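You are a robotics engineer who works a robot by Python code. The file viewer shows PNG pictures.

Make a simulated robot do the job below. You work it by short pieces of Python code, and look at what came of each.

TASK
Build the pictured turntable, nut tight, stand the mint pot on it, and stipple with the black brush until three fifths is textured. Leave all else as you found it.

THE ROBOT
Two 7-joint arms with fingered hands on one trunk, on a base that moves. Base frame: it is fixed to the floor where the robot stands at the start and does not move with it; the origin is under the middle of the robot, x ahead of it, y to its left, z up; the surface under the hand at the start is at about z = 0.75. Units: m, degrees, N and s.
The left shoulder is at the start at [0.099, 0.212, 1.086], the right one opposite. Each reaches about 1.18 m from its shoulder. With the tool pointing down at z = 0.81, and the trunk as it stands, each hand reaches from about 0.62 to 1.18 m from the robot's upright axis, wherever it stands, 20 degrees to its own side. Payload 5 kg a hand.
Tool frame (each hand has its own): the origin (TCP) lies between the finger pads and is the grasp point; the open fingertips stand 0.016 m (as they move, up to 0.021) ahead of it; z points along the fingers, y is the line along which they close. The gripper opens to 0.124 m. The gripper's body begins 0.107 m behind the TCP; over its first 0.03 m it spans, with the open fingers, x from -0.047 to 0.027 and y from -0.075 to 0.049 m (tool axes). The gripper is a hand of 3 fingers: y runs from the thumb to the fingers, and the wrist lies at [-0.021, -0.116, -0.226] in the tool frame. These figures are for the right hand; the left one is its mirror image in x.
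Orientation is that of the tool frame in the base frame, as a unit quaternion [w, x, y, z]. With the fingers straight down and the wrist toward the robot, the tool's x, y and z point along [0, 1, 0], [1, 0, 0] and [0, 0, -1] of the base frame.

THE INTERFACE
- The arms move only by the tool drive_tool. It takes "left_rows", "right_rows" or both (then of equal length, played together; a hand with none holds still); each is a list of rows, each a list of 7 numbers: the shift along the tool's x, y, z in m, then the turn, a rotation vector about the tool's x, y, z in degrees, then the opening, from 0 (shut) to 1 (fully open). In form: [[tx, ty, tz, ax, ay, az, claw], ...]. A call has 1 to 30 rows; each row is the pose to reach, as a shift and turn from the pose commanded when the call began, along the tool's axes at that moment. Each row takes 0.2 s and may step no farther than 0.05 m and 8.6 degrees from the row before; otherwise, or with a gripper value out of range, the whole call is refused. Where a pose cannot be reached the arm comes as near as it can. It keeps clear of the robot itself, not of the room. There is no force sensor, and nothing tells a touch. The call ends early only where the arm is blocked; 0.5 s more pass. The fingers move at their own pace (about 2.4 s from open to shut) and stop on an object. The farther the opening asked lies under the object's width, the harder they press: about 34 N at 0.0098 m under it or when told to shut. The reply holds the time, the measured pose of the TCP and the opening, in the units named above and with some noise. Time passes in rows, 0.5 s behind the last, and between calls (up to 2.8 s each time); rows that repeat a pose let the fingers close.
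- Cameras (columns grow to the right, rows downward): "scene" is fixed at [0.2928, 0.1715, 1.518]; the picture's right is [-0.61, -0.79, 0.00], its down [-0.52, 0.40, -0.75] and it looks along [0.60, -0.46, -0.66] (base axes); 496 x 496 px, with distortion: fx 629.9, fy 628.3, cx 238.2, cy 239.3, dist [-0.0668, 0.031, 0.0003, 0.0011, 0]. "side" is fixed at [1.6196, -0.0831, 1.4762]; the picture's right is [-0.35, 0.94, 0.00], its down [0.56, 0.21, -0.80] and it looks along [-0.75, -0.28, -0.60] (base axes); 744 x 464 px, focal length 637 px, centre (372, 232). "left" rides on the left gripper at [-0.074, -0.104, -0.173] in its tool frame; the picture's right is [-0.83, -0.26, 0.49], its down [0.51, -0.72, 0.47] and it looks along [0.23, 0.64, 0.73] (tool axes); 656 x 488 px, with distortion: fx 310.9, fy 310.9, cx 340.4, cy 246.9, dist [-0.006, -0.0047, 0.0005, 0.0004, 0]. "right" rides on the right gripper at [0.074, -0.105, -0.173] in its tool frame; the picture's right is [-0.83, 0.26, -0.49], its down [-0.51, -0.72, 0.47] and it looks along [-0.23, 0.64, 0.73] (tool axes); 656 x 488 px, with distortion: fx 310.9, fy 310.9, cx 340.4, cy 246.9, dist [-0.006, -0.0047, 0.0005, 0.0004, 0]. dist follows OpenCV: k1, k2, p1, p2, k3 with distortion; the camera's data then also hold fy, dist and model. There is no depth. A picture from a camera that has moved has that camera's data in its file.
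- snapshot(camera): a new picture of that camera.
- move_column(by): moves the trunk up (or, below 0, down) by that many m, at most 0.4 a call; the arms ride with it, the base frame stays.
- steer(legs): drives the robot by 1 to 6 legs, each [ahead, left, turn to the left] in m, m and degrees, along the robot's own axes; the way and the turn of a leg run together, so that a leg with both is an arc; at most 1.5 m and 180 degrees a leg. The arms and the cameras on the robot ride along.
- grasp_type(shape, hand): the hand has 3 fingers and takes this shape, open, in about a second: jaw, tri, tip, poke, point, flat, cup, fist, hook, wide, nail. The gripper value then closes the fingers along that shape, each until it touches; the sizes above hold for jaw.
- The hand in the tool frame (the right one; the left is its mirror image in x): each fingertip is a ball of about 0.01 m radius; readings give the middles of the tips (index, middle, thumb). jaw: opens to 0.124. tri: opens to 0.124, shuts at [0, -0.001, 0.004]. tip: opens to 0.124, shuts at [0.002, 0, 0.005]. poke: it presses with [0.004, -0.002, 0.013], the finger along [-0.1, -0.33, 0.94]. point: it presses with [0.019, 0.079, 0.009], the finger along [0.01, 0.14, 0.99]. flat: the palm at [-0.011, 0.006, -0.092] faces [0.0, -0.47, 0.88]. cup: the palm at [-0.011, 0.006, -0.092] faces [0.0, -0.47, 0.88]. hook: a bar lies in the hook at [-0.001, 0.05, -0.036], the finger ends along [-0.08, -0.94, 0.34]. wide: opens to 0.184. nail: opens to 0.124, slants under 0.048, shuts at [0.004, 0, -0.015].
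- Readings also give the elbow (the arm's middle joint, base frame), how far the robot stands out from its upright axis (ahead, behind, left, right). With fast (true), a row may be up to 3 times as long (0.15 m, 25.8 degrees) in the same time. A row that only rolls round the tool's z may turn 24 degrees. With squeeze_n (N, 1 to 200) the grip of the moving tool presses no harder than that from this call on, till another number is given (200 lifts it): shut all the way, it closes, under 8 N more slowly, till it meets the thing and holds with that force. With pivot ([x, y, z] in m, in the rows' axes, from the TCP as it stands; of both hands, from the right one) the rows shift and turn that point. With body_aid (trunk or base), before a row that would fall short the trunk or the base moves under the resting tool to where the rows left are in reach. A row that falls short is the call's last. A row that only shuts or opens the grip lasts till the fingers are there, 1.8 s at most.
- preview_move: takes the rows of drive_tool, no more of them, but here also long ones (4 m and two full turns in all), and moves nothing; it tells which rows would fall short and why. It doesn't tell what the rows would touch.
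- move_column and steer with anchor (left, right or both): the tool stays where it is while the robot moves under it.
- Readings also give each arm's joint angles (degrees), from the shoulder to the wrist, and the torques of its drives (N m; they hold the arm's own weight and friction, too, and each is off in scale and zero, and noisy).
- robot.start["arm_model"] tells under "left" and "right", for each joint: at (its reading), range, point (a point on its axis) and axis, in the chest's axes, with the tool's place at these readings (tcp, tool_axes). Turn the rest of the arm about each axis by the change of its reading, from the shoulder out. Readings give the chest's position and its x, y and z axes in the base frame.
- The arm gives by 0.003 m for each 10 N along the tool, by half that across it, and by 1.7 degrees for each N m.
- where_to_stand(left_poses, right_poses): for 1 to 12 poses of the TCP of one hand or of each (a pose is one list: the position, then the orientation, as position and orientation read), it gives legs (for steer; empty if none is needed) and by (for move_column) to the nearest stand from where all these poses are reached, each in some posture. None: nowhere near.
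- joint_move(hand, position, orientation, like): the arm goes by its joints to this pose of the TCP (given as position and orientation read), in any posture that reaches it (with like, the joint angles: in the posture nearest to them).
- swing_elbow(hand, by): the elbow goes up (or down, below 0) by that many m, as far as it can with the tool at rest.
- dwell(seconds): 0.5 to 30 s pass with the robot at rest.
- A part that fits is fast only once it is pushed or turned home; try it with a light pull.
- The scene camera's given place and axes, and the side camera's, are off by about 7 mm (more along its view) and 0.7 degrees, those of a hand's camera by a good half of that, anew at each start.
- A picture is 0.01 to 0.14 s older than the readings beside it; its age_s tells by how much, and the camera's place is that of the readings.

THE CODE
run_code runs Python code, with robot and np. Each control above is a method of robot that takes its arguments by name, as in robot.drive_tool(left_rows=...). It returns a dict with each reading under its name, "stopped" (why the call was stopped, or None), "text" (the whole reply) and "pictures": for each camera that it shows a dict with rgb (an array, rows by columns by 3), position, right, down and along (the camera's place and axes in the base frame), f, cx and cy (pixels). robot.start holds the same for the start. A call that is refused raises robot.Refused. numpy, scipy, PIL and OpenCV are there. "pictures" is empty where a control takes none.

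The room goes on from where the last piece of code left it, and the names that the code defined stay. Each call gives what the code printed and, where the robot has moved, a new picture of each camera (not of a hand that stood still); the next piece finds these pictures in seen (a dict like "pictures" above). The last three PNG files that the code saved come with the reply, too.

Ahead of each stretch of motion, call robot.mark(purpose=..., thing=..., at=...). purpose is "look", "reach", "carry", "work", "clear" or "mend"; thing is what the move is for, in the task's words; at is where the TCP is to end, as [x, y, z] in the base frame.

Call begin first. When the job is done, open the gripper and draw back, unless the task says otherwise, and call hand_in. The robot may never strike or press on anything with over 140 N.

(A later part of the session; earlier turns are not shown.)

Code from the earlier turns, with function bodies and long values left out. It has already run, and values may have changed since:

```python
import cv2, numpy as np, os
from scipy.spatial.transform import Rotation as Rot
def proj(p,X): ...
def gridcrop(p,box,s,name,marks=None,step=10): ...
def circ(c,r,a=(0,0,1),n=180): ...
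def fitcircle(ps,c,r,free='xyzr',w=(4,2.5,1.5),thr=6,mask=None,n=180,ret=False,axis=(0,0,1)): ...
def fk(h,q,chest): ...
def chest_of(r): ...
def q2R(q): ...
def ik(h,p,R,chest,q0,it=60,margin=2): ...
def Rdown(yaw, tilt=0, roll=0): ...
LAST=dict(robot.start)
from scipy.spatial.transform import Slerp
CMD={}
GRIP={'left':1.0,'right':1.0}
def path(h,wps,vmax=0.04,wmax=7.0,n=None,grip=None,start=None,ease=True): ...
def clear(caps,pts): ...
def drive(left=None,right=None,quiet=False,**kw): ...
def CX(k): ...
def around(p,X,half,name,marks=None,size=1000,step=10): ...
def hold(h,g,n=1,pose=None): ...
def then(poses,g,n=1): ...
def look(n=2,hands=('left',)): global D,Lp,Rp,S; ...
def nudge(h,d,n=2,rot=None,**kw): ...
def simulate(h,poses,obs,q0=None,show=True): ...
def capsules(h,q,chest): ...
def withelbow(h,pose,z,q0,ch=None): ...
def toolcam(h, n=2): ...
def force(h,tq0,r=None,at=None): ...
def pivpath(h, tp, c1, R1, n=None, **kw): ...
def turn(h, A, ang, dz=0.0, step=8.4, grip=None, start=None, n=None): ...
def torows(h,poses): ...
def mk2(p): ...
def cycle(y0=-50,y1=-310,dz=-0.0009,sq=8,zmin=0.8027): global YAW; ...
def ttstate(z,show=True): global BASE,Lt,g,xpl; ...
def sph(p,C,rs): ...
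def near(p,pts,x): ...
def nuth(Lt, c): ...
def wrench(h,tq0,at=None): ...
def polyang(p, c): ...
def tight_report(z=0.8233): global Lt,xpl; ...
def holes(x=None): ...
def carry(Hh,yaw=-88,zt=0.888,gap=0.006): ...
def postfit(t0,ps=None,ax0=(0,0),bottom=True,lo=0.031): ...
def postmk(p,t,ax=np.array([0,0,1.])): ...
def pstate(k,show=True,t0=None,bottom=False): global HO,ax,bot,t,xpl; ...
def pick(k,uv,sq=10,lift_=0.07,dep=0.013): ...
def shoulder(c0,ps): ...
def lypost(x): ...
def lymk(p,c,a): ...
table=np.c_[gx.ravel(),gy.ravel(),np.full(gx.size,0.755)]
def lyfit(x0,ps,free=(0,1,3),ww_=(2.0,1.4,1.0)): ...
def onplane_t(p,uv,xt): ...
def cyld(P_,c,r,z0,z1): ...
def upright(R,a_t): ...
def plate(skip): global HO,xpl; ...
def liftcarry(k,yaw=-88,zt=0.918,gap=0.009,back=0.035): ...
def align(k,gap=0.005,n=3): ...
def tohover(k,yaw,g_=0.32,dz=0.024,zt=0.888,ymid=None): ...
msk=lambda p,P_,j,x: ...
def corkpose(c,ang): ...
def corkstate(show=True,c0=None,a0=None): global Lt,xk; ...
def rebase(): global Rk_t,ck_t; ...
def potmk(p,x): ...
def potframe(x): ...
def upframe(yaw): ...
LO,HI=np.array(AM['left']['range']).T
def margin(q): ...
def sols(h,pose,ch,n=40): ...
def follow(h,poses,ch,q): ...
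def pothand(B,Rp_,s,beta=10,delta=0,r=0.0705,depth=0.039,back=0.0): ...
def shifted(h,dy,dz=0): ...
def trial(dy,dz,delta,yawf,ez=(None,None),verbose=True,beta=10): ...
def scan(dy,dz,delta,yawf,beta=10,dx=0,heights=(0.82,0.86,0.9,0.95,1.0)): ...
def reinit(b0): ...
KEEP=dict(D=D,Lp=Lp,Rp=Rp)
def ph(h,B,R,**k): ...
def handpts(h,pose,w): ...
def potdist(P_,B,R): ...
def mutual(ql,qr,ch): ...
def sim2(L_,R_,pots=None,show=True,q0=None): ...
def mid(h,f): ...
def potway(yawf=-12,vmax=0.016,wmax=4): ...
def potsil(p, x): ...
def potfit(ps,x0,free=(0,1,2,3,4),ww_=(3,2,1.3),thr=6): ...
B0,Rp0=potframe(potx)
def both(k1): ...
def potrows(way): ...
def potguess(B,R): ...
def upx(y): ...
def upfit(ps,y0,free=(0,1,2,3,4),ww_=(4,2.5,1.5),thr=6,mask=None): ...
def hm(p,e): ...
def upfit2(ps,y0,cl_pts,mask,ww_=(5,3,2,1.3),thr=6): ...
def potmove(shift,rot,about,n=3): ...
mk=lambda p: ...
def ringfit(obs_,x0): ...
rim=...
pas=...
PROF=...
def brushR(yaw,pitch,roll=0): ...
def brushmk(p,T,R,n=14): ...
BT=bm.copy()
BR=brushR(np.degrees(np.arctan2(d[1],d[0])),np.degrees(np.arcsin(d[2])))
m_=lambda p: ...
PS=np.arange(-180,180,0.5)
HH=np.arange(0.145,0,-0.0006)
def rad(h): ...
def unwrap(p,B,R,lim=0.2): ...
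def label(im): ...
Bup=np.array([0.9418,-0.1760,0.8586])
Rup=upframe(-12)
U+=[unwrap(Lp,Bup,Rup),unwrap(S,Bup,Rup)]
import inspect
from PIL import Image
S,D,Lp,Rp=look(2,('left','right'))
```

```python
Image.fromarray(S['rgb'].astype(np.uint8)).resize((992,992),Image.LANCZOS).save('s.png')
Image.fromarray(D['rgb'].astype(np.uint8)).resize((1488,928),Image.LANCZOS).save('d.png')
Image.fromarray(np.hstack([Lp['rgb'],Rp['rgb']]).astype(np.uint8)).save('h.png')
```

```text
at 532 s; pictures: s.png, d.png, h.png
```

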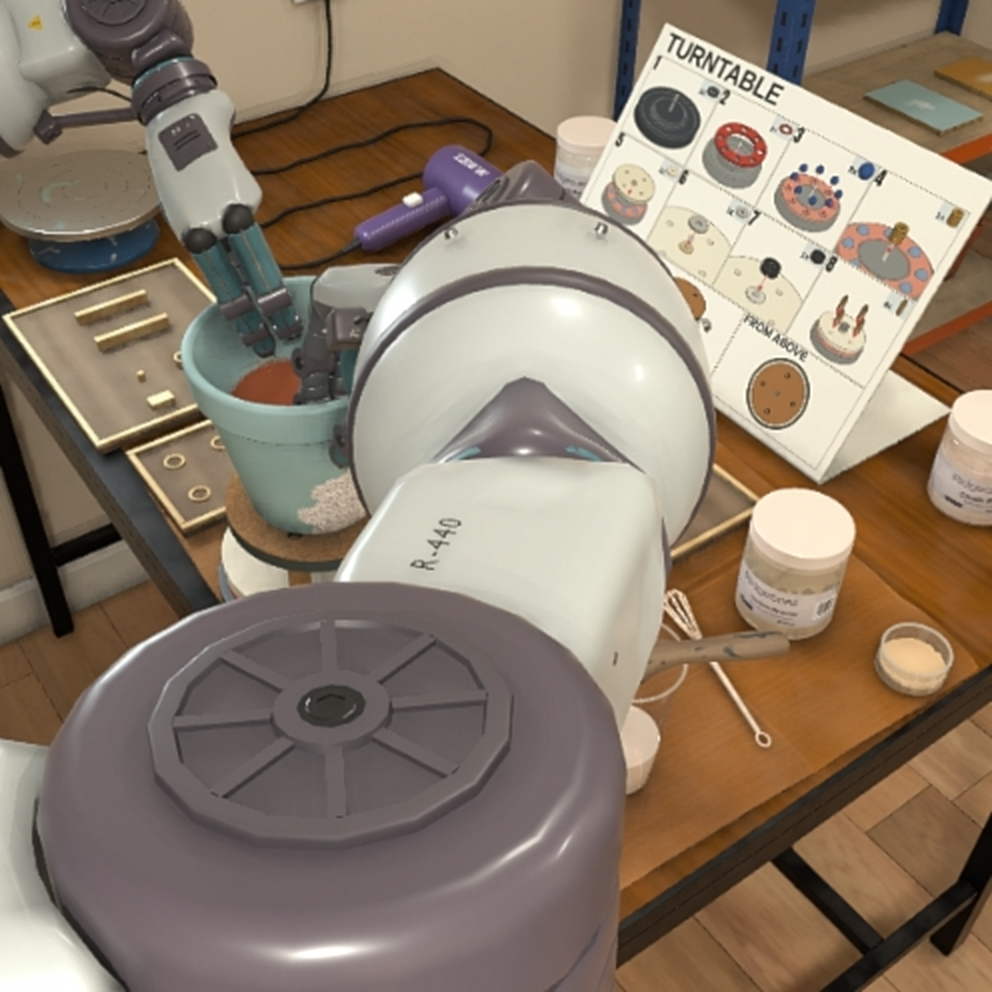

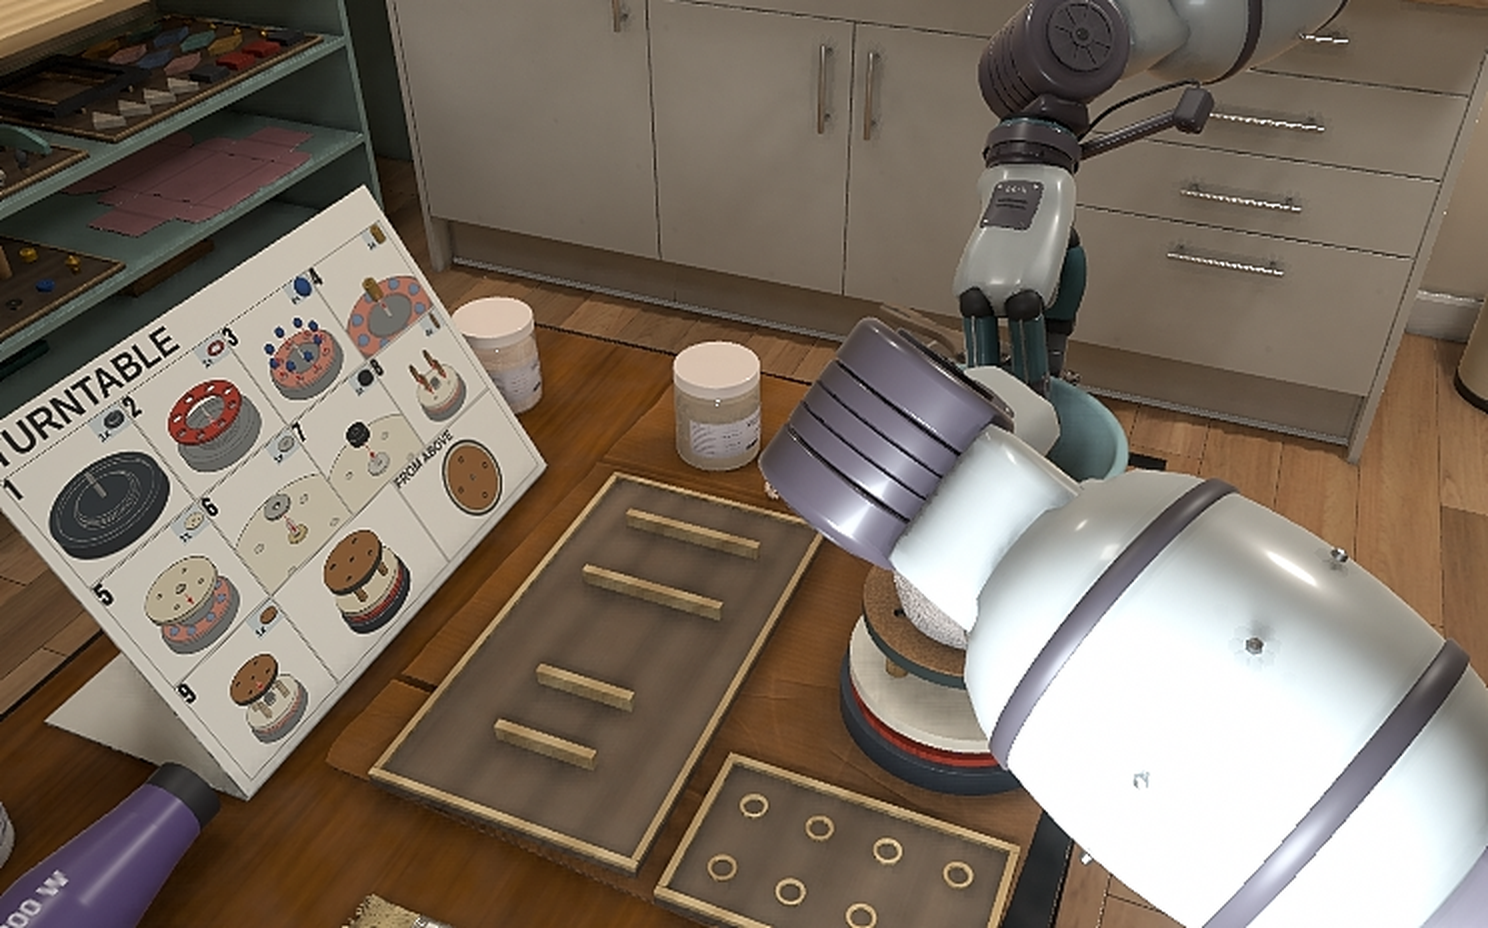

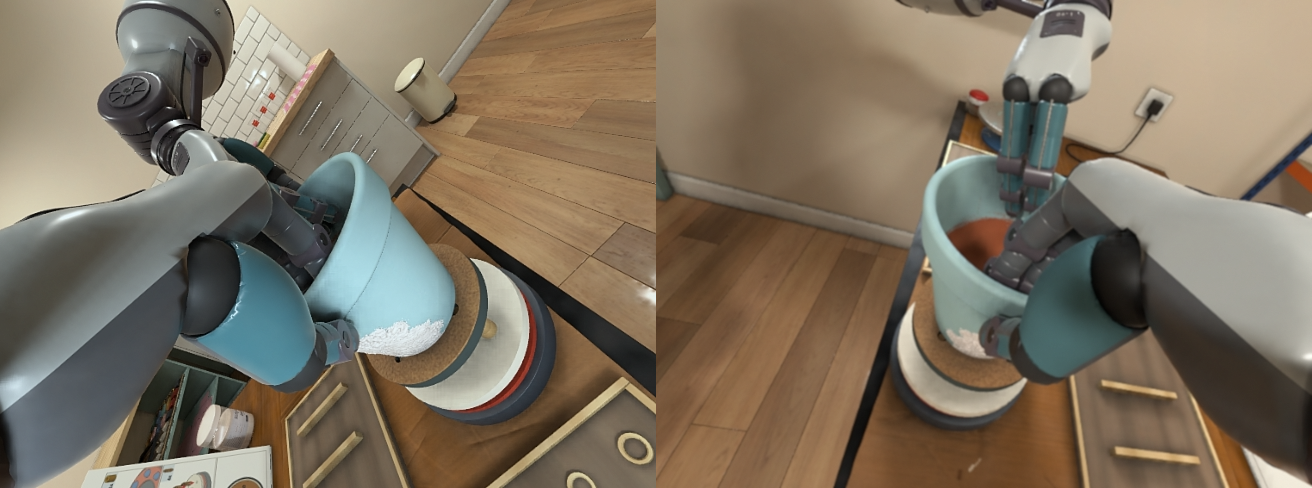

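```python
ch=chest_of(LAST)
print(LO,HI)
print([k for k in LAST if k not in('text','pictures')])
print(PROF); print(BT,BR)
AX=np.array([0.9421,-0.1761,0.8586])
sg=0.162
Gp=BT-BR[:,0]*sg
print('grip point',Gp)
SL=np.radians(12.4)
def dabpose(az,h,depth=0.0,tip=np.array([0.162,0,0.004]),pitch=12.4,B=None):
    B=Bup if B is None else B
    a=np.radians(az);u=np.array([np.cos(a),np.sin(a),0]);p=np.radians(pitch)
    x=-u*np.cos(p)+np.array([0,0,1.])*np.sin(p);y=u*np.sin(p)+np.array([0,0,1.])*np.cos(p);R=np.c_[x,y,np.cross(x,y)]
    c=B+u*(0.0505+(0.0761-0.0505)*h/0.116)+np.array([0,0,h])+x*depth
    return c-R@tip,R
def dippose(z,yaw=0,tip=np.array([0.162,0,0.004])):
    R=Rot.from_euler('z',yaw,degrees=True).as_matrix()@np.array([[0,0,-1],[1,0,0],[0,-1,0.]]).T
    return np.array([0.6594,-0.2452,z])-R@tip,R
Rg=Rdown(-27.7)
print(Rg.round(3))
q0=np.array(LAST['right_joint angles'])
P0,R0=CMD['right']
w=path('right',[(P0+(0,0,0.09),R0),(np.array([0.72,-0.25,1.05]),None),(Gp+(0,0,0.06),Rg),(Gp+(0,0,0.004),Rg)])
def runq(h,poses,q,ch=None,every=3,show=True):
    ch=ch or chest_of(LAST);Q=[]
    for i,p in enumerate(poses):
        q,e=ik(h,p[0],p[1],ch,q);Q.append(q)
        if show and (i%every==0 or i==len(poses)-1): 
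            pts=fk(h,q,ch)[2];print(i,q.round(),'e %.4f'%e,'el',pts[3].round(2),'wr',pts[5].round(2))
    return Q
Q=runq('right',w,q0)
st=w[-1][:2]
w2=path('right',[(st[0]+(0,0,0.05),st[1]),dippose(0.90),dippose(0.781)],start=st)
Q2=runq('right',w2,Q[-1])
w3=path('right',[dippose(0.90),dabpose(170,0.035,-0.02),dabpose(170,0.035,0)],start=w2[-1][:2])
Q3=runq('right',w3,Q2[-1])
```

```text
[ -66.  -23. -147.    2. -164. -115. -172.] [170. 147. 147. 144. 164. 115. 172.]
['stopped', 't', 'left_position', 'left_orientation', 'left_width', 'left_shape', 'left_fingertips', 'left_joint angles', 'left_joint torques', 'left_elbow', 'right_position', 'right_orientation', 'right_width', 'right_shape', 'right_fingertips', 'right_joint angles', 'right_joint torques', 'right_elbow', "left joints allow a turn about the tool's z of", "right joints allow a turn about the tool's z of", 'trunk travel left (down, up)', 'robot x, y, heading', 'stands out', 'chest position', 'chest axes']
[[0.     0.0265 0.008 ]
 [0.056  0.0225 0.0065]
 [0.056  0.023  0.007 ]
 [0.09   0.023  0.007 ]
 [0.096  0.021  0.006 ]
 [0.108  0.012  0.0055]
 [0.122  0.0072 0.005 ]
 [0.14   0.0072 0.005 ]
 [0.165  0.009  0.005 ]
 [0.19   0.0095 0.005 ]
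 [0.2    0.008  0.0045]
 [0.204  0.004  0.003 ]]
[ 0.6972 -0.1557  0.8897] [[ 0.4639 -0.8857 -0.0191]
 [ 0.8849  0.4643 -0.0364]
 [ 0.0412  0.      0.9992]]
grip point [ 0.622  -0.2991  0.883 ]
[[ 0.465  0.885  0.   ]
 [ 0.885 -0.465  0.   ]
 [ 0.     0.    -1.   ]]
0 [ 113.   29. -103.   80.  133.  -48.  -43.] e 0.0001 el [0.41 0.1  1.28] wr [ 0.72 -0.2   1.18]
3 [ 118.   31. -102.   78.  135.  -54.  -42.] e 0.0000 el [0.4  0.11 1.31] wr [ 0.69 -0.22  1.26]
6 [115.  33. -99.  66. 138. -64. -53.] e 0.0000 el [0.39 0.12 1.3 ] wr [ 0.6  -0.27  1.25]
9 [ 115.   35. -101.   61.  134.  -62.  -56.] e 0.0000 el [0.37 0.13 1.29] wr [ 0.53 -0.28  1.23]
12 [ 112.   37. -106.   64.  126.  -47.  -52.] e 0.0000 el [0.36 0.14 1.27] wr [ 0.51 -0.26  1.16]
14 [ 109.   36. -106.   61.  127.  -45.  -54.] e 0.0001 el [0.36 0.13 1.25] wr [ 0.51 -0.26  1.11]
0 [ 110.   36. -106.   62.  127.  -46.  -53.] e 0.0002 el [0.36 0.13 1.25] wr [ 0.51 -0.26  1.13]
3 [ 117.   42. -110.   77.  117.  -36.  -49.] e 0.0000 el [0.32 0.16 1.3 ] wr [ 0.52 -0.22  1.19]
6 [ 126.   47. -120.   92.   94.  -18.  -37.] e 0.0002 el [0.29 0.19 1.35] wr [ 0.54 -0.14  1.2 ]
9 [ 117.   54. -107.  103.   41.  -18.   -7.] e 0.0001 el [0.25 0.23 1.3 ] wr [ 0.55 -0.08  1.18]
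12 [ 96.  58. -87. 109.   7. -18.  -1.] e 0.0000 el [0.23 0.27 1.21] wr [ 0.55 -0.03  1.14]
15 [ 71.  56. -62. 109. -25. -11.   2.] e 0.0001 el [0.24 0.31 1.1 ] wr [ 0.54 -0.02  1.08]
18 [ 53.  47. -47. 101. -38.  -2.   1.] e 0.0000 el [0.29 0.34 1.  ] wr [ 0.54 -0.02  0.98]
19 [ 51.  46. -45. 100. -39.  -1.  -0.] e 0.0000 el [0.29 0.35 0.99] wr [ 0.54 -0.02  0.96]
0 [ 53.  47. -47. 102. -38.  -2.   1.] e 0.0000 el [0.29 0.34 1.  ] wr [ 0.54 -0.02  0.98]
3 [ 69.  55. -60. 109. -28. -10.   4.] e 0.0000 el [0.24 0.31 1.09] wr [ 0.54 -0.02  1.08]
6 [ 43.  39. -29. 107. -39.   0.  10.] e 0.0001 el [0.33 0.38 0.94] wr [ 0.55 -0.    1.01]
9 [ 29.  16.  -9. 103. -39.  15.   4.] e 0.0000 el [0.49 0.45 0.83] wr [0.58 0.03 0.93]
12 [ 23.  -1.   1.  98. -32.  30.  -1.] e 0.0000 el [0.63 0.5  0.81] wr [0.62 0.06 0.84]
15 [ 21. -13.   7.  91. -23.  41.  -2.] e 0.0000 el [0.72 0.52 0.82] wr [0.67 0.08 0.77]
18 [ 21. -21.  10.  87. -12.  46.  -1.] e 0.0002 el [0.78 0.52 0.84] wr [0.74 0.09 0.74]
20 [ 21. -21.   5.  86.  -4.  46.  -6.] e 0.0002 el [0.79 0.52 0.84] wr [0.77 0.09 0.74]
at 532 s; pictures: none, as the robot has not moved
```

```python
qd=Q3[-1]
for az in (150,165,180):
  for hh in (0.035,0.083):
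    for z in (0.8,0.85,0.9,1.0):
        q=withelbow('right',dabpose(az,hh),z,Q3[-4]);pts=fk('right',q,ch)[2]
        print('dab',az,hh,z,q.round(),pts[3].round(2),pts[5].round(2))
for yaw in (-40,-20,0,20,40,60):
    for z in (0.85,0.95,1.05,1.15):
        q=withelbow('right',dippose(0.80,yaw),z,Q2[-1]);pts=fk('right',q,ch)[2]
        print('dip',yaw,z,q.round(),pts[3].round(2),pts[5].round(2))
for z in (0.9,1.0,1.1,1.2):
    q=withelbow('right',(Gp+(0,0,0.004),Rg),z,Q[-1]);pts=fk('right',q,ch)[2]
    print('grasp',z,q.round(),pts[3].round(2),pts[5].round(2))
print(fk('right',q0,ch)[2].round(3))
```

```text
dab 150 0.035 0.8 [ 23.  -1. -31.  85.  51.  77. -59.] [0.65 0.5  0.81] [0.87 0.13 0.74]
dab 150 0.035 0.85 [ 16. -21.  -7.  85.  20.  63. -40.] [0.79 0.55 0.84] [0.87 0.13 0.74]
dab 150 0.035 0.9 [ 16. -21.  -7.  85.  20.  63. -40.] [0.79 0.55 0.84] [0.87 0.13 0.74]
dab 150 0.035 1.0 [ 16. -21.  -7.  85.  20.  63. -40.] [0.79 0.55 0.84] [0.87 0.13 0.74]
dab 150 0.083 0.8 [ 22.  -0. -31.  93.  52.  72. -64.] [0.64 0.52 0.81] [0.86 0.13 0.79]
dab 150 0.083 0.85 [ 14. -21.  -9.  93.  22.  58. -43.] [0.8  0.57 0.84] [0.86 0.13 0.79]
dab 150 0.083 0.9 [ 14. -21.  -9.  93.  22.  58. -43.] [0.8  0.57 0.84] [0.86 0.13 0.79]
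dab 150 0.083 1.0 [ 14. -21.  -9.  93.  22.  58. -43.] [0.8  0.57 0.84] [0.86 0.13 0.79]
dab 165 0.035 0.8 [ 23.   1. -23.  86.  44.  59. -43.] [0.63 0.5  0.81] [0.8  0.1  0.74]
dab 165 0.035 0.85 [ 19. -21.   2.  86.   4.  49. -16.] [0.79 0.53 0.84] [0.8  0.1  0.74]
dab 165 0.035 0.9 [ 19. -21.   2.  86.   4.  49. -16.] [0.79 0.53 0.84] [0.8  0.1  0.74]
dab 165 0.035 1.0 [ 19. -21.   2.  86.   4.  49. -16.] [0.79 0.53 0.84] [0.8  0.1  0.74]
dab 165 0.083 0.8 [ 21.   1. -21.  94.  46.  54. -47.] [0.63 0.52 0.81] [0.79 0.1  0.79]
dab 165 0.083 0.85 [ 17. -21.   1.  94.   5.  43. -18.] [0.79 0.54 0.84] [0.79 0.1  0.79]
dab 165 0.083 0.9 [ 17. -21.   1.  94.   5.  43. -18.] [0.79 0.54 0.84] [0.79 0.1  0.79]
dab 165 0.083 1.0 [ 17. -21.   1.  94.   5.  43. -18.] [0.79 0.54 0.84] [0.79 0.1  0.79]
dab 180 0.035 0.8 [ 25.  -1. -12.  83.  23.  45. -15.] [0.64 0.48 0.81] [0.73 0.05 0.74]
dab 180 0.035 0.85 [ 25. -21.  12.  83. -21.  44.  15.] [0.78 0.48 0.84] [0.73 0.05 0.74]
dab 180 0.035 0.9 [ 25. -21.  12.  83. -21.  44.  15.] [0.78 0.48 0.84] [0.73 0.05 0.74]
dab 180 0.035 1.0 [ 25. -21.  12.  83. -21.  44.  15.] [0.78 0.48 0.84] [0.73 0.05 0.74]
dab 180 0.083 0.8 [ 25.   1. -13.  90.  30.  40. -21.] [0.62 0.48 0.81] [0.72 0.05 0.79]
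dab 180 0.083 0.85 [ 25. -21.  11.  90. -22.  38.  17.] [0.78 0.49 0.84] [0.72 0.05 0.79]
dab 180 0.083 0.9 [ 25. -21.  11.  90. -22.  38.  17.] [0.78 0.49 0.84] [0.72 0.05 0.79]
dab 180 0.083 1.0 [ 25. -21.  11.  90. -22.  38.  17.] [0.78 0.49 0.84] [0.72 0.05 0.79]
dip -40 0.85 [ 40.  16. -28. 104. -39. -41. -34.] [0.5  0.37 0.85] [0.72 0.01 0.98]
dip -40 0.95 [ 56.  33. -54. 105. -39. -56.  -9.] [0.38 0.29 0.95] [0.72 0.01 0.98]
dip -40 1.05 [ 75.  40. -79. 104. -34. -67.   7.] [0.34 0.23 1.05] [0.72 0.01 0.98]
dip -40 1.15 [  94.   39. -104.  104.  -28.  -75.   21.] [0.34 0.17 1.15] [0.72 0.01 0.98]
dip -20 0.85 [ 36.  20. -18. 107.   5. -23. -73.] [0.47 0.4  0.85] [0.63 0.01 0.98]
dip -20 0.95 [ 49.  39. -44. 107. -30. -29. -16.] [0.34 0.34 0.95] [0.63 0.01 0.98]
dip -20 1.05 [ 68.  48. -70. 107. -40. -38.   9.] [0.29 0.29 1.05] [0.63 0.01 0.98]
dip -20 1.15 [ 90.  49. -99. 107. -42. -49.  27.] [0.28 0.23 1.15] [0.63 0.01 0.98]
dip 0 0.85 [  36.   18.   -7.  102.   73.  -33. -137.] [0.47 0.4  0.85] [ 0.54 -0.02  0.98]
dip 0 0.95 [  46.   41.  -34.  102.   71.   -8. -114.] [0.32 0.37 0.95] [ 0.54 -0.02  0.98]
dip 0 1.05 [ 63.  52. -61. 102. -73.  -9.  42.] [0.26 0.32 1.05] [ 0.54 -0.02  0.98]
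dip 0 1.15 [ 86.  55. -93. 102. -75. -24.  57.] [0.25 0.27 1.15] [ 0.54 -0.02  0.98]
dip 20 0.85 [ 42.   9.   9.  91. -94.  68.  24.] [0.54 0.35 0.85] [ 0.47 -0.07  0.98]
dip 20 0.95 [ 47.  39. -27.  91. -56.  36.  13.] [0.33 0.35 0.95] [ 0.47 -0.07  0.98]
dip 20 1.05 [ 62.  51. -54.  91. -16.  25. -15.] [0.27 0.32 1.05] [ 0.47 -0.07  0.98]
dip 20 1.15 [ 86.  56. -89.  91.  30.  28. -50.] [0.24 0.27 1.15] [ 0.47 -0.07  0.98]
dip 40 0.85 [ 53.   7.  16.  76. -91.  95.  16.] [0.55 0.27 0.89] [ 0.42 -0.14  0.98]
dip 40 0.95 [ 54.  32. -21.  76. -55.  68.   8.] [0.37 0.3  0.95] [ 0.42 -0.14  0.98]
dip 40 1.05 [ 68.  46. -53.  76. -25.  56.  -8.] [0.29 0.27 1.05] [ 0.42 -0.14  0.98]
dip 40 1.15 [ 88.  51. -89.  76.   6.  53. -27.] [0.27 0.24 1.15] [ 0.42 -0.14  0.98]
dip 60 0.85 [ 65.  10.  12.  54. -88. 113.   8.] [0.53 0.19 0.96] [ 0.4  -0.23  0.98]
dip 60 0.95 [ 65.  10.  12.  54. -88. 113.   8.] [0.53 0.19 0.96] [ 0.4  -0.23  0.98]
dip 60 1.05 [ 74.  35. -49.  54. -34.  88.  -6.] [0.37 0.21 1.05] [ 0.4  -0.23  0.98]
dip 60 1.15 [ 93.  40. -93.  53.  -0.  83. -22.] [0.34 0.17 1.15] [ 0.4  -0.23  0.98]
grasp 0.9 [ 71.   4.   8.  61.  32. -95. -64.] [0.58 0.16 1.  ] [ 0.51 -0.26  1.11]
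grasp 1.0 [ 71.  13.  -7.  61.  47. -90. -57.] [0.52 0.16 1.  ] [ 0.51 -0.26  1.11]
grasp 1.1 [ 84.  32. -54.  61.  86. -67. -47.] [0.39 0.16 1.1 ] [ 0.51 -0.26  1.11]
grasp 1.2 [101.  37. -90.  61. 113. -52. -50.] [0.36 0.14 1.2 ] [ 0.51 -0.26  1.11]
[[ 0.703  0.538  1.286]
 [ 0.619  0.538  1.286]
 [ 0.548  0.413  1.284]
 [ 0.413  0.105  1.272]
 [ 0.495 -0.011  1.24 ]
 [ 0.718 -0.199  1.17 ]
 [ 0.758 -0.198  1.131]]
at 532 s; pictures: none, as the robot has not moved
```

```python
P0,R0=CMD['right'];PL0,RL0=CMD['left']
relR=[(P0+(0,0,0.001),R0,0.36)]
st=(P0+(0,0,0.001),R0)
pre=(Gp+(0,0,0.004+0.05),Rg)
wR=path('right',[(P0+(0,0,0.045),R0),(P0+(-0.025,-0.005,0.085),R0),(np.array([0.72,-0.25,1.02]),Slerp([0,1],Rot.from_matrix([R0,Rg]))(0.7).as_matrix()),pre],start=st,grip=0.36,vmax=0.035)
print(len(wR))
L_=[(PL0+(0,0,0.001),RL0,0.0)]*(len(wR)+1)
q=sim2(L_,relR+wR,pots=[(Bup,Rup)]*len(L_))
print(robot.preview_move(right_rows=torows('right',relR+wR))['text'][:600])
for nm,pp in(('yaw0',0),('yaw10',10),('yaw20',20),('yaw-20',-20),('yaw-30',-30)):
    st=(Gp+(0,0,0.004),Rg)
    w2=path('right',[(st[0]+(0,0,0.035),st[1])],start=st)
    w2+=pivpath('right',np.array([0.162,0,0.004]),(0.6594,-0.2452,0.905),dippose(0.9,pp)[1],start=w2[-1][:2])
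    w2+=path('right',[dippose(0.781,pp)],start=w2[-1][:2])
    print(nm);Q2=runq('right',w2,q['right'],every=3)
```

```text
14
     err margin q6 fingers-pot arm-pot | the same right | mutual
[[  0.     36.24   78.76   -0.009   0.024   0.     31.208 -47.439   0.012   0.022   0.037]
 [  0.     36.24   78.76   -0.009   0.024   0.     31.053 -47.92    0.008   0.034   0.037]
 [  0.     36.24   78.76   -0.009   0.024   0.     30.593 -49.204   0.006   0.065   0.041]
 [  0.     36.24   78.76   -0.009   0.024   0.     29.908 -51.122   0.027   0.094   0.056]
 [  0.     36.24   78.76   -0.009   0.024   0.     30.292 -51.999   0.032   0.11    0.083]
 [  0.     36.24   78.76   -0.009   0.024   0.     32.04  -51.229   0.035   0.116   0.11 ]
 [  0.     36.24   78.76   -0.009   0.024   0.     33.279 -50.966   0.045   0.124   0.136]
 [  0.     36.24   78.76   -0.009   0.024   0.     34.367 -50.73    0.066   0.134   0.162]
 [  0.     36.24   78.76   -0.009   0.024   0.     35.53  -50.233   0.09    0.146   0.188]
 [  0.     36.24   78.76   -0.009   0.024   0.     36.663 -49.538   0.115   0.16    0.215]
 [  0.     36.24   78.76   -0.009   0.024   0.     36.886 -49.472   0.14    0.174   0.24 ]
 [  0.     36.24   78.76   -0.009   0.024   0.     37.083 -49.087   0.163   0.188   0.264]
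 [  0.     36.24   78.76   -0.009   0.024   0.     37.226 -48.475   0.185   0.203   0.273]
 [  0.     36.24   78.76   -0.009   0.024   0.     37.298 -47.775   0.205   0.217   0.273]
 [  0.     36.24   78.76   -0.009   0.024   0.     37.319 -47.494   0.212   0.222   0.273]]
left [ 76.  41. -43.  80. -73.  79.  94.] [1.33 0.22 1.08]
right [ 113.   37. -107.   64.  127.  -47.  -51.] [0.36 0.14 1.27]
every row is in reach
right fingertips at the last pose, as now bent (base frame): [[0.635, -0.292, 0.933], [0.625, -0.314, 0.933], [0.61, -0.292, 0.935]]
yaw0
0 [ 111.   37. -107.   63.  127.  -47.  -52.] e 0.0002 el [0.36 0.14 1.27] wr [ 0.51 -0.26  1.15]
3 [ 116.   41. -109.   74.  118.  -35.  -52.] e 0.0000 el [0.33 0.15 1.29] wr [ 0.52 -0.23  1.18]
6 [ 123.   45. -117.   86.  100.  -18.  -44.] e 0.0001 el [0.31 0.18 1.33] wr [ 0.54 -0.17  1.19]
9 [ 117.   51. -108.   97.   47.  -15.  -13.] e 0.0001 el [0.27 0.21 1.3 ] wr [ 0.55 -0.11  1.18]
12 [ 97.  56. -86. 105.  14. -17.  -7.] e 0.0000 el [0.24 0.25 1.21] wr [ 0.55 -0.06  1.15]
15 [ 72.  56. -62. 109. -15. -11.  -6.] e 0.0000 el [0.24 0.3  1.11] wr [ 0.54 -0.02  1.1 ]
18 [ 63.  53. -55. 107. -22.  -8.  -7.] e 0.0000 el [0.26 0.32 1.06] wr [ 0.54 -0.02  1.05]
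21 [ 52.  46. -46. 101. -29.  -2.  -9.] e 0.0000 el [0.29 0.35 0.99] wr [ 0.54 -0.02  0.97]
22 [ 51.  46. -45. 100. -29.  -1. -10.] e 0.0000 el [0.29 0.35 0.99] wr [ 0.54 -0.02  0.96]
yaw10
0 [ 111.   37. -107.   63.  127.  -47.  -52.] e 0.0002 el [0.36 0.14 1.27] wr [ 0.51 -0.26  1.15]
3 [ 114.   41. -107.   73.  120.  -36.  -55.] e 0.0000 el [0.33 0.15 1.29] wr [ 0.52 -0.23  1.17]
6 [ 118.   46. -109.   85.  108.  -21.  -58.] e 0.0000 el [0.3  0.18 1.3 ] wr [ 0.53 -0.18  1.19]
9 [ 121.   50. -114.   95.   78.   -6.  -42.] e 0.0001 el [0.27 0.21 1.32] wr [ 0.53 -0.13  1.18]
12 [ 98.  57. -87. 102.  44.  -5. -38.] e 0.0000 el [0.24 0.26 1.21] wr [ 0.52 -0.08  1.15]
15 [ 79.  58. -69. 104.  29.   4. -47.] e 0.0000 el [0.23 0.3  1.14] wr [ 0.51 -0.04  1.09]
18 [ 73.  57. -66. 102.  28.   8. -51.] e 0.0000 el [0.24 0.31 1.11] wr [ 0.51 -0.04  1.05]
21 [ 66.  53. -64.  97.  26.  13. -55.] e 0.0000 el [0.26 0.31 1.07] wr [ 0.51 -0.04  0.97]
22 [ 65.  53. -64.  96.  26.  13. -55.] e 0.0001 el [0.26 0.31 1.06] wr [ 0.51 -0.04  0.96]
yaw20
0 [ 111.   37. -107.   63.  127.  -47.  -52.] e 0.0002 el [0.36 0.14 1.27] wr [ 0.51 -0.26  1.15]
3 [ 113.   41. -105.   71.  122.  -37.  -58.] e 0.0000 el [0.33 0.15 1.28] wr [ 0.52 -0.24  1.17]
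6 [ 113.   46. -103.   81.  116.  -26.  -68.] e 0.0000 el [0.3  0.18 1.28] wr [ 0.52 -0.19  1.18]
9 [108.  51. -96.  90. 113. -16. -83.] e 0.0000 el [0.27 0.21 1.25] wr [ 0.51 -0.15  1.18]
12 [  92.   55.  -77.   96.  119.  -14. -112.] e 0.0001 el [0.25 0.25 1.18] wr [ 0.5  -0.11  1.15]
15 [  68.   53.  -49.   99.  130.  -21. -148.] e 0.0000 el [0.25 0.3  1.08] wr [ 0.48 -0.08  1.11]
18 [  59.   50.  -40.   98.  133.  -27. -163.] e 0.0001 el [0.27 0.32 1.04] wr [ 0.47 -0.07  1.08]
21 [  51.   43.  -33.   93.  131.  -32. -170.] e 0.0000 el [0.31 0.34 0.98] wr [ 0.47 -0.07  1.  ]
23 [  47.   38.  -27.   90.  125.  -36. -170.] e 0.0000 el [0.34 0.35 0.94] wr [ 0.47 -0.07  0.96]
yaw-20
0 [ 111.   37. -107.   63.  127.  -47.  -52.] e 0.0002 el [0.36 0.14 1.27] wr [ 0.51 -0.26  1.15]
3 [ 119.   41. -114.   76.  113.  -33.  -44.] e 0.0001 el [0.33 0.15 1.31] wr [ 0.53 -0.22  1.18]
6 [ 132.   41. -129.   91.   70.  -17.   -6.] e 0.0000 el [0.33 0.17 1.39] wr [ 0.56 -0.15  1.2 ]
9 [ 120.   49. -112.  103.   23.  -31.   14.] e 0.0001 el [0.28 0.2  1.32] wr [ 0.59 -0.08  1.19]
12 [ 110.   52. -104.  111.   -8.  -43.   20.] e 0.0000 el [0.26 0.22 1.26] wr [ 0.62 -0.02  1.14]
15 [ 103.   52. -103.  114.  -29.  -50.   22.] e 0.0000 el [0.26 0.22 1.22] wr [0.63 0.01 1.09]
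18 [  97.   50. -104.  110.  -37.  -50.   27.] e 0.0000 el [0.27 0.22 1.19] wr [0.63 0.01 1.02]
21 [  92.   48. -104.  105.  -44.  -51.   31.] e 0.0001 el [0.29 0.22 1.16] wr [0.63 0.01 0.96]
yaw-30
0 [ 111.   37. -107.   63.  127.  -47.  -52.] e 0.0002 el [0.36 0.14 1.27] wr [ 0.51 -0.26  1.15]
3 [ 120.   40. -116.   77.  111.  -33.  -41.] e 0.0001 el [0.33 0.15 1.32] wr [ 0.54 -0.22  1.19]
6 [ 133.   40. -131.   91.   64.  -21.    3.] e 0.0000 el [0.33 0.17 1.4 ] wr [ 0.58 -0.15  1.21]
9 [ 125.   46. -118.  104.   22.  -39.   22.] e 0.0001 el [0.3  0.19 1.35] wr [ 0.62 -0.08  1.19]
12 [ 119.   46. -115.  111.   -4.  -55.   26.] e 0.0000 el [0.3  0.18 1.31] wr [ 0.65 -0.02  1.14]
15 [ 114.   44. -117.  114.  -22.  -67.   27.] e 0.0000 el [0.31 0.17 1.28] wr [0.67 0.01 1.09]
18 [ 108.   42. -118.  109.  -27.  -68.   31.] e 0.0000 el [0.32 0.17 1.24] wr [0.67 0.01 1.02]
21 [ 104.   40. -120.  105.  -32.  -69.   34.] e 0.0001 el [0.33 0.16 1.21] wr [0.67 0.01 0.96]
at 532 s; pictures: scene, side
```

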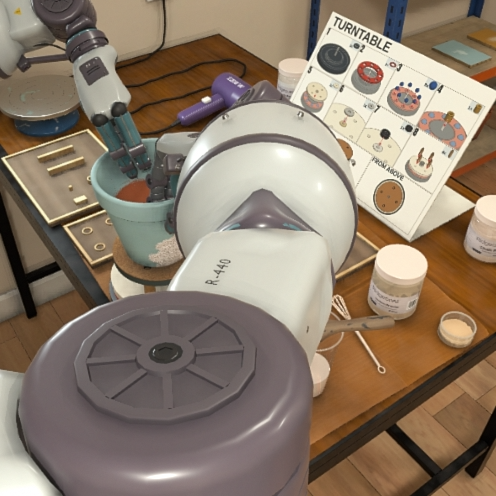

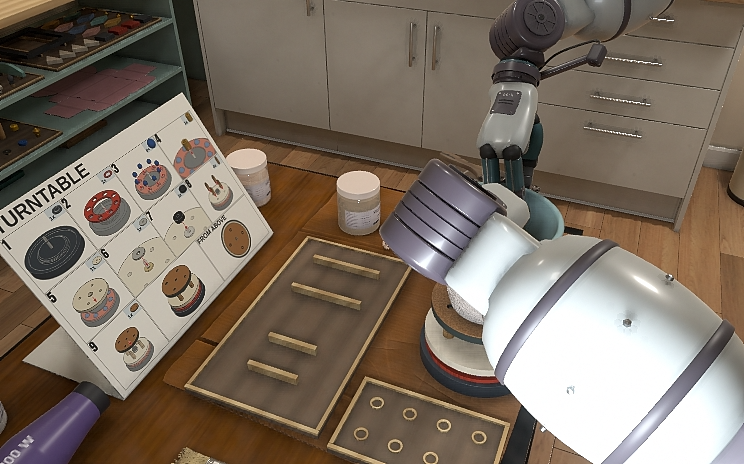

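```python
robot.mark(purpose='clear',thing='mint pot',at=[float(x) for x in P0+(0,0,0.085)])
tqL_hold=np.array(LAST['left_joint torques'])
r=drive(left=[(PL0+(0,0,0.001),RL0,0.0)]*2,right=[(P0+(0,0,0.001),R0,0.0),(P0+(0,0,0.001),R0,0.36)],squeeze_n=7)
print(r['right_width'],r['left_width'],r['t'])
look(2,('left','right'))
Image.fromarray(np.hstack([Lp['rgb'],Rp['rgb']]).astype(np.uint8)).save('h.png')
```

```text
left: cmd [ 1.014  -0.1902  0.9723] meas-cmd mm [-1.6  1.6 -0.3] rot [-0.3 -0.1 -0. ] w 0.0056 elbow [1.33 0.22 1.08]
right: cmd [ 0.8714 -0.1618  0.9685] meas-cmd mm [-1.2  1.8 -1.2] rot [-0.   0.1 -0.1] w 0.0452 elbow [0.41 0.1  1.27]
0.0452 0.0056 533.4
at 533 s; pictures: scene, right, side, h.png
```

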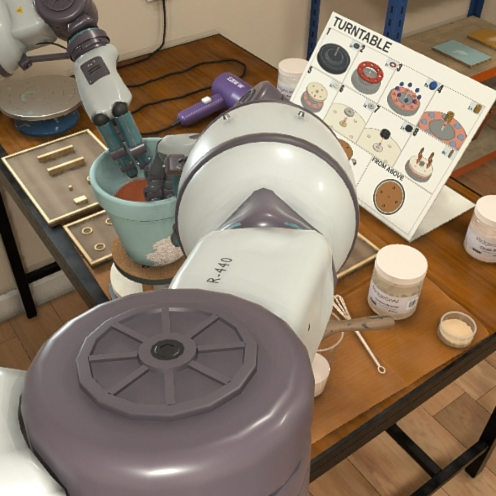

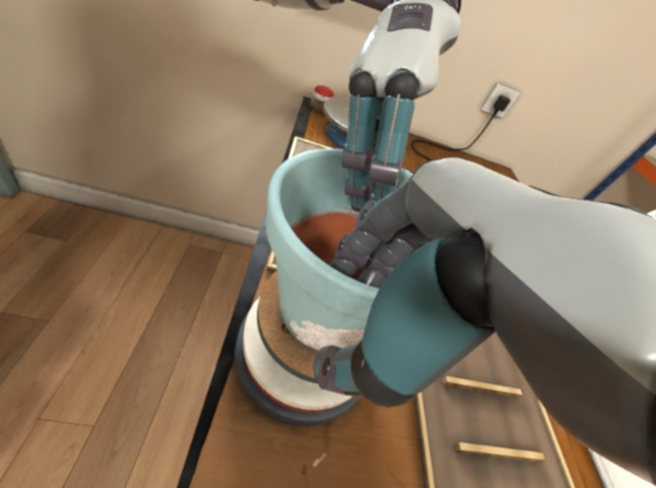

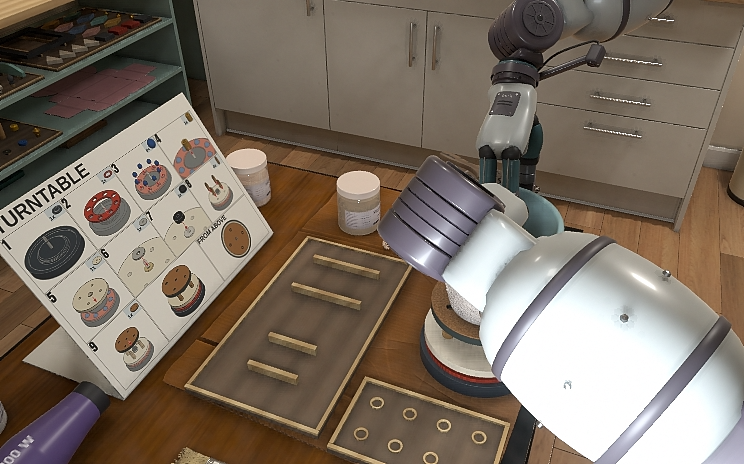

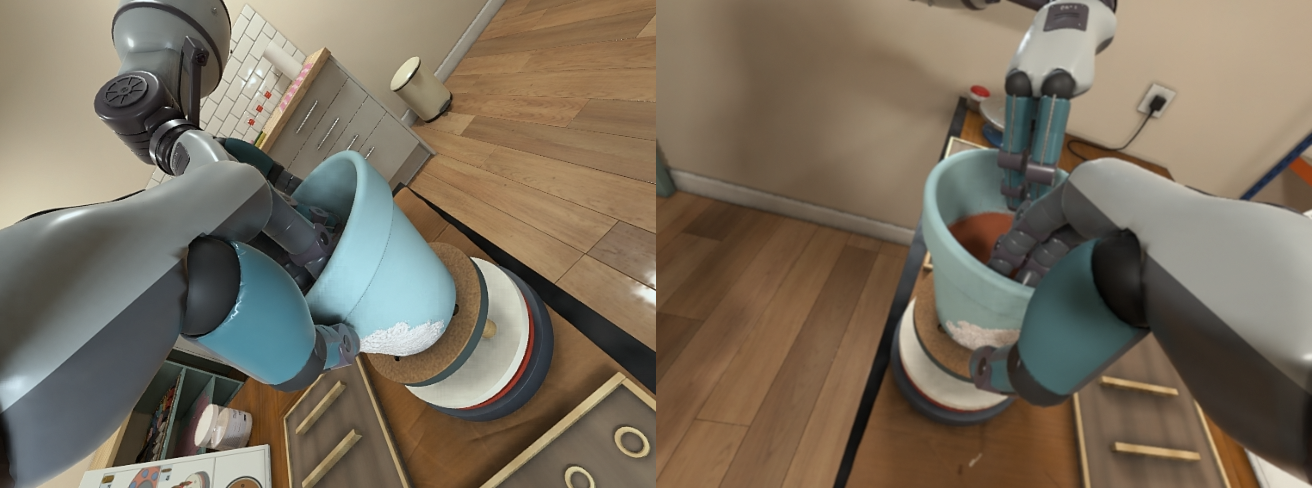

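```python
robot.mark(purpose='reach',thing='black brush',at=[float(x) for x in Gp+(0,0,0.004)])
r=drive(right=wR,squeeze_n=30)
look(3,('left','right'))
Rt=toolcam('right',3)
gridcrop(Rp,(0,100,520,488),2.5,'a.png',brushmk(Rp,BT,BR),step=20)
print(r['right_joint angles'],r['right_fingertips'])
```

```text
right: cmd [ 0.622  -0.2991  0.937 ] meas-cmd mm [-2.   1.8  0.2] rot [ 0.2 -0.1  0.2] w 0.045 elbow [0.35 0.14 1.27]
[113.1, 37.7, -106.5, 64.4, 126.5, -48.0, -51.2] [[0.0129, 0.0323, 0.0056], [-0.0111, 0.0317, 0.0054], [0.0003, -0.0329, 0.0033]]
at 537 s; pictures: scene, right, side, a.png
```

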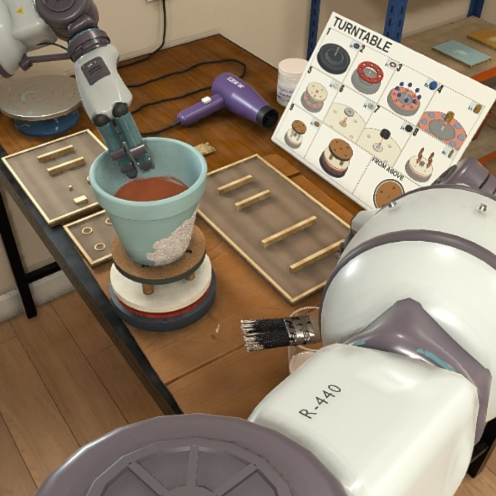

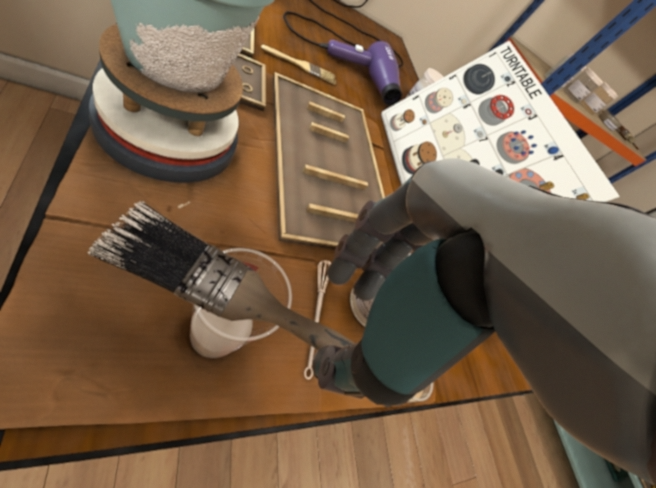

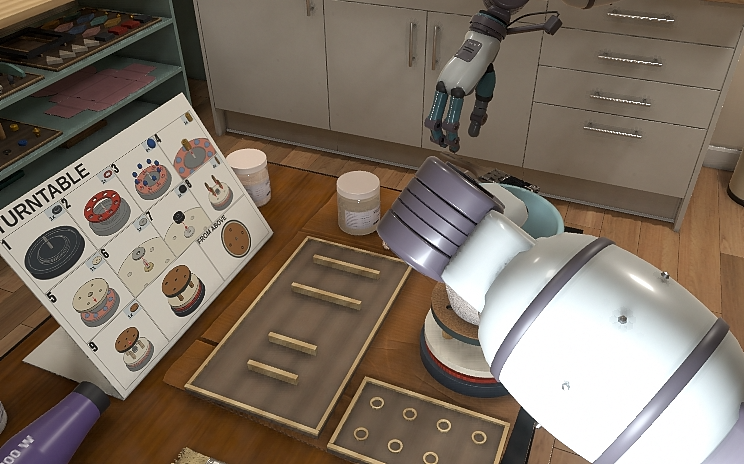

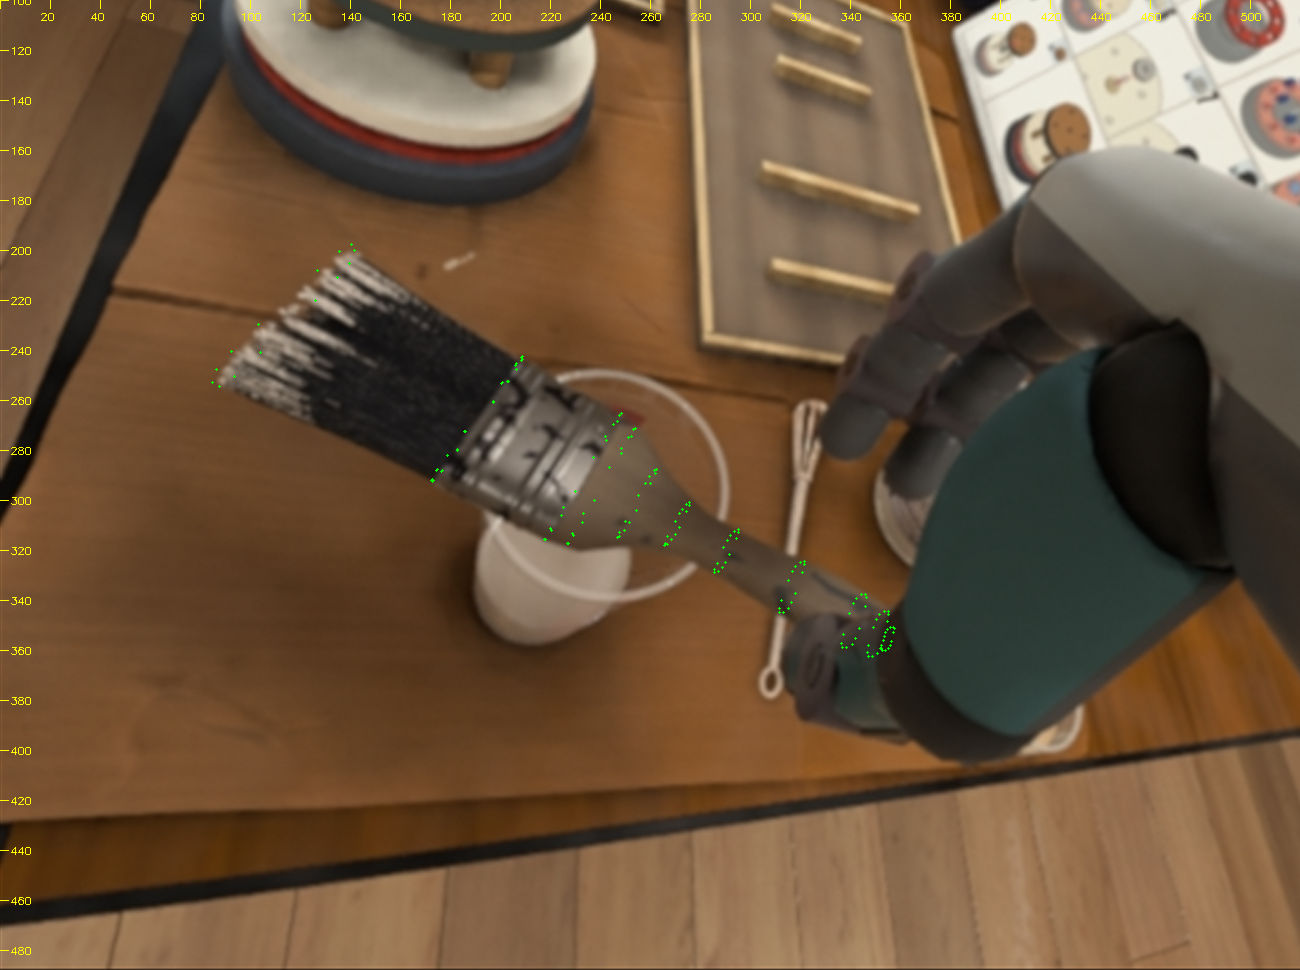

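```python
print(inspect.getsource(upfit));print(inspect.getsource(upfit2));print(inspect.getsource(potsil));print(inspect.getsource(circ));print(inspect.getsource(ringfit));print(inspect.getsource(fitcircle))
def meas(h,reads):
    return np.mean([x[h+'_position'] for x in reads],0),Rot.from_matrix(np.array([q2R(x[h+'_orientation']) for x in reads])).mean().as_matrix()
rd=S['reads']+D['reads']+Lp['reads']+Rp['reads']+Rt['reads']
for h in CMD:
    p,R=meas(h,rd);print(h,((p-CMD[h][0])*1000).round(1),np.degrees(Rot.from_matrix(R@CMD[h][1].T).as_rotvec()).round(2))
print(rim,pas)
print(LAST['robot x, y, heading'],LAST['chest position'])
KEEP['S_pot']=S;KEEP['Rp_brush']=Rp;KEEP['Lp_pot']=Lp
```

```text
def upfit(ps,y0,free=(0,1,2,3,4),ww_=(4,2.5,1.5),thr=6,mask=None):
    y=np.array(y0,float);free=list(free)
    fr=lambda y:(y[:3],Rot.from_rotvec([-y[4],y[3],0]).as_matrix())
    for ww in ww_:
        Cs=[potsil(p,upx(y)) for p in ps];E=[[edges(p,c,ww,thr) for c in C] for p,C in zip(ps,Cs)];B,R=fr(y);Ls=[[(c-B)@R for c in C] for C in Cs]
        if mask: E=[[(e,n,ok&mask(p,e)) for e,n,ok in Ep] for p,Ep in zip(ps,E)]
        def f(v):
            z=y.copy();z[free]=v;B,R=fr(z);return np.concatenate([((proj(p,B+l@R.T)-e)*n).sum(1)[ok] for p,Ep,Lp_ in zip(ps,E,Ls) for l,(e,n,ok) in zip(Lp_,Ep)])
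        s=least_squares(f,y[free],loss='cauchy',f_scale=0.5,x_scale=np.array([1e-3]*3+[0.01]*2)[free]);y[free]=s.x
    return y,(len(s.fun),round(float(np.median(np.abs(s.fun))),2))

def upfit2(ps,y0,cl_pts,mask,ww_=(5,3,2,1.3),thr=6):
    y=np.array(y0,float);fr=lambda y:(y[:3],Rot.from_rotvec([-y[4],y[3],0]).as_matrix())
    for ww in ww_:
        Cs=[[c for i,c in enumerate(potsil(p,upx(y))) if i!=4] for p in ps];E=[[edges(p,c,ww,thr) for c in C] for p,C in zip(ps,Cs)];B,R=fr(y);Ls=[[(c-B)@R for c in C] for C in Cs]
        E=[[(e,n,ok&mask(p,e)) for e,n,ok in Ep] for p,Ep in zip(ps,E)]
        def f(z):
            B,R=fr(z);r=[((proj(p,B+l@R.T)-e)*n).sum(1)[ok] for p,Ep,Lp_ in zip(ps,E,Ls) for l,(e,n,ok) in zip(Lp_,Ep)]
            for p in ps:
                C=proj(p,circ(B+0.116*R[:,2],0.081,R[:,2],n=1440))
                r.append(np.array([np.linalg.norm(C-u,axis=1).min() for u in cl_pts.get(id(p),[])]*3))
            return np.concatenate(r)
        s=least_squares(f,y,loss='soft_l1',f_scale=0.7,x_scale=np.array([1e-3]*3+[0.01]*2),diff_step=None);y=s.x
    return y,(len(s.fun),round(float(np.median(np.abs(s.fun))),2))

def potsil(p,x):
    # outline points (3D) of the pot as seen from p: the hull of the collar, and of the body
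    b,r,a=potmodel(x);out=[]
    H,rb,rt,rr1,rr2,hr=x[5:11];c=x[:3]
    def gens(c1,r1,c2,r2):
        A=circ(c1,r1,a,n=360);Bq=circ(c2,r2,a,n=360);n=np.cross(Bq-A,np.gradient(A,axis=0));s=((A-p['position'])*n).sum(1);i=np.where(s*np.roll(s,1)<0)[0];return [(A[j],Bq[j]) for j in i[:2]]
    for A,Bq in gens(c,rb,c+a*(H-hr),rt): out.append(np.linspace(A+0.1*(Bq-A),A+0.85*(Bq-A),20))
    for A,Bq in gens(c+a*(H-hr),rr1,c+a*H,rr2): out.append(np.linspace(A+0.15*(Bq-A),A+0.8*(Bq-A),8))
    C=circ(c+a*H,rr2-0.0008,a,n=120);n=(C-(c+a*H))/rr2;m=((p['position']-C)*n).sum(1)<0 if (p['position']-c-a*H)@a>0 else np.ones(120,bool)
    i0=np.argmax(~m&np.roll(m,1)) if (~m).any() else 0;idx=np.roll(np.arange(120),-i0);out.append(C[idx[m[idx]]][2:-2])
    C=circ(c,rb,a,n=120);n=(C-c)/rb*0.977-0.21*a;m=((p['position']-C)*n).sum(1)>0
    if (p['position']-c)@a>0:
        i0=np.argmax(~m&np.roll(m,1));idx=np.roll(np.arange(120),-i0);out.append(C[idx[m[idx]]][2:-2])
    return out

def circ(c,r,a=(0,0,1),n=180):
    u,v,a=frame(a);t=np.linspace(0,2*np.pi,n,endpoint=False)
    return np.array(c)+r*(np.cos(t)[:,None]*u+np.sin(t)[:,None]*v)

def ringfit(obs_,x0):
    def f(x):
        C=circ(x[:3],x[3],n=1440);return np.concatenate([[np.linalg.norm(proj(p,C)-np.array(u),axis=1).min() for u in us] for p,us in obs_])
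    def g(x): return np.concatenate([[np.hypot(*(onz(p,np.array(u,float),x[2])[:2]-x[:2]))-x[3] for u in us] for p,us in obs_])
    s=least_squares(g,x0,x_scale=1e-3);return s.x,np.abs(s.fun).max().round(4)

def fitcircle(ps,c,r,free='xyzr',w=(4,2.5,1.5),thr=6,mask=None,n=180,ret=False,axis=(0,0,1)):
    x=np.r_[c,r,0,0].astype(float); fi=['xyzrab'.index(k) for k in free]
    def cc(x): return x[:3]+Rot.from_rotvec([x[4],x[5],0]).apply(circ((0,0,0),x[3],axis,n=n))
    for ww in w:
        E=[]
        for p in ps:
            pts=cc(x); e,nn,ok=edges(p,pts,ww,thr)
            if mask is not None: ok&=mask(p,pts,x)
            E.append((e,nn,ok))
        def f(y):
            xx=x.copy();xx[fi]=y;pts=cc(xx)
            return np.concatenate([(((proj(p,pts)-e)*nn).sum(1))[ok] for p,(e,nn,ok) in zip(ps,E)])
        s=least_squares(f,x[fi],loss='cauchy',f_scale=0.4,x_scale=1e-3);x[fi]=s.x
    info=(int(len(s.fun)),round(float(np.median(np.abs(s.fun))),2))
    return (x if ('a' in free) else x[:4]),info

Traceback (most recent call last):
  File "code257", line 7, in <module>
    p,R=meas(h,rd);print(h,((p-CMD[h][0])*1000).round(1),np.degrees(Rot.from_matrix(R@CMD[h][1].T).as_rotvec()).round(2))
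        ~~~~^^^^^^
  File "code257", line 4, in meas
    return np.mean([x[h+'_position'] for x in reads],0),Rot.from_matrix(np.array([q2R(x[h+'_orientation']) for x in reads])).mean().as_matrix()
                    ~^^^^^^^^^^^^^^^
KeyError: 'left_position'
at 537 s; pictures: none, as the robot has not moved
```

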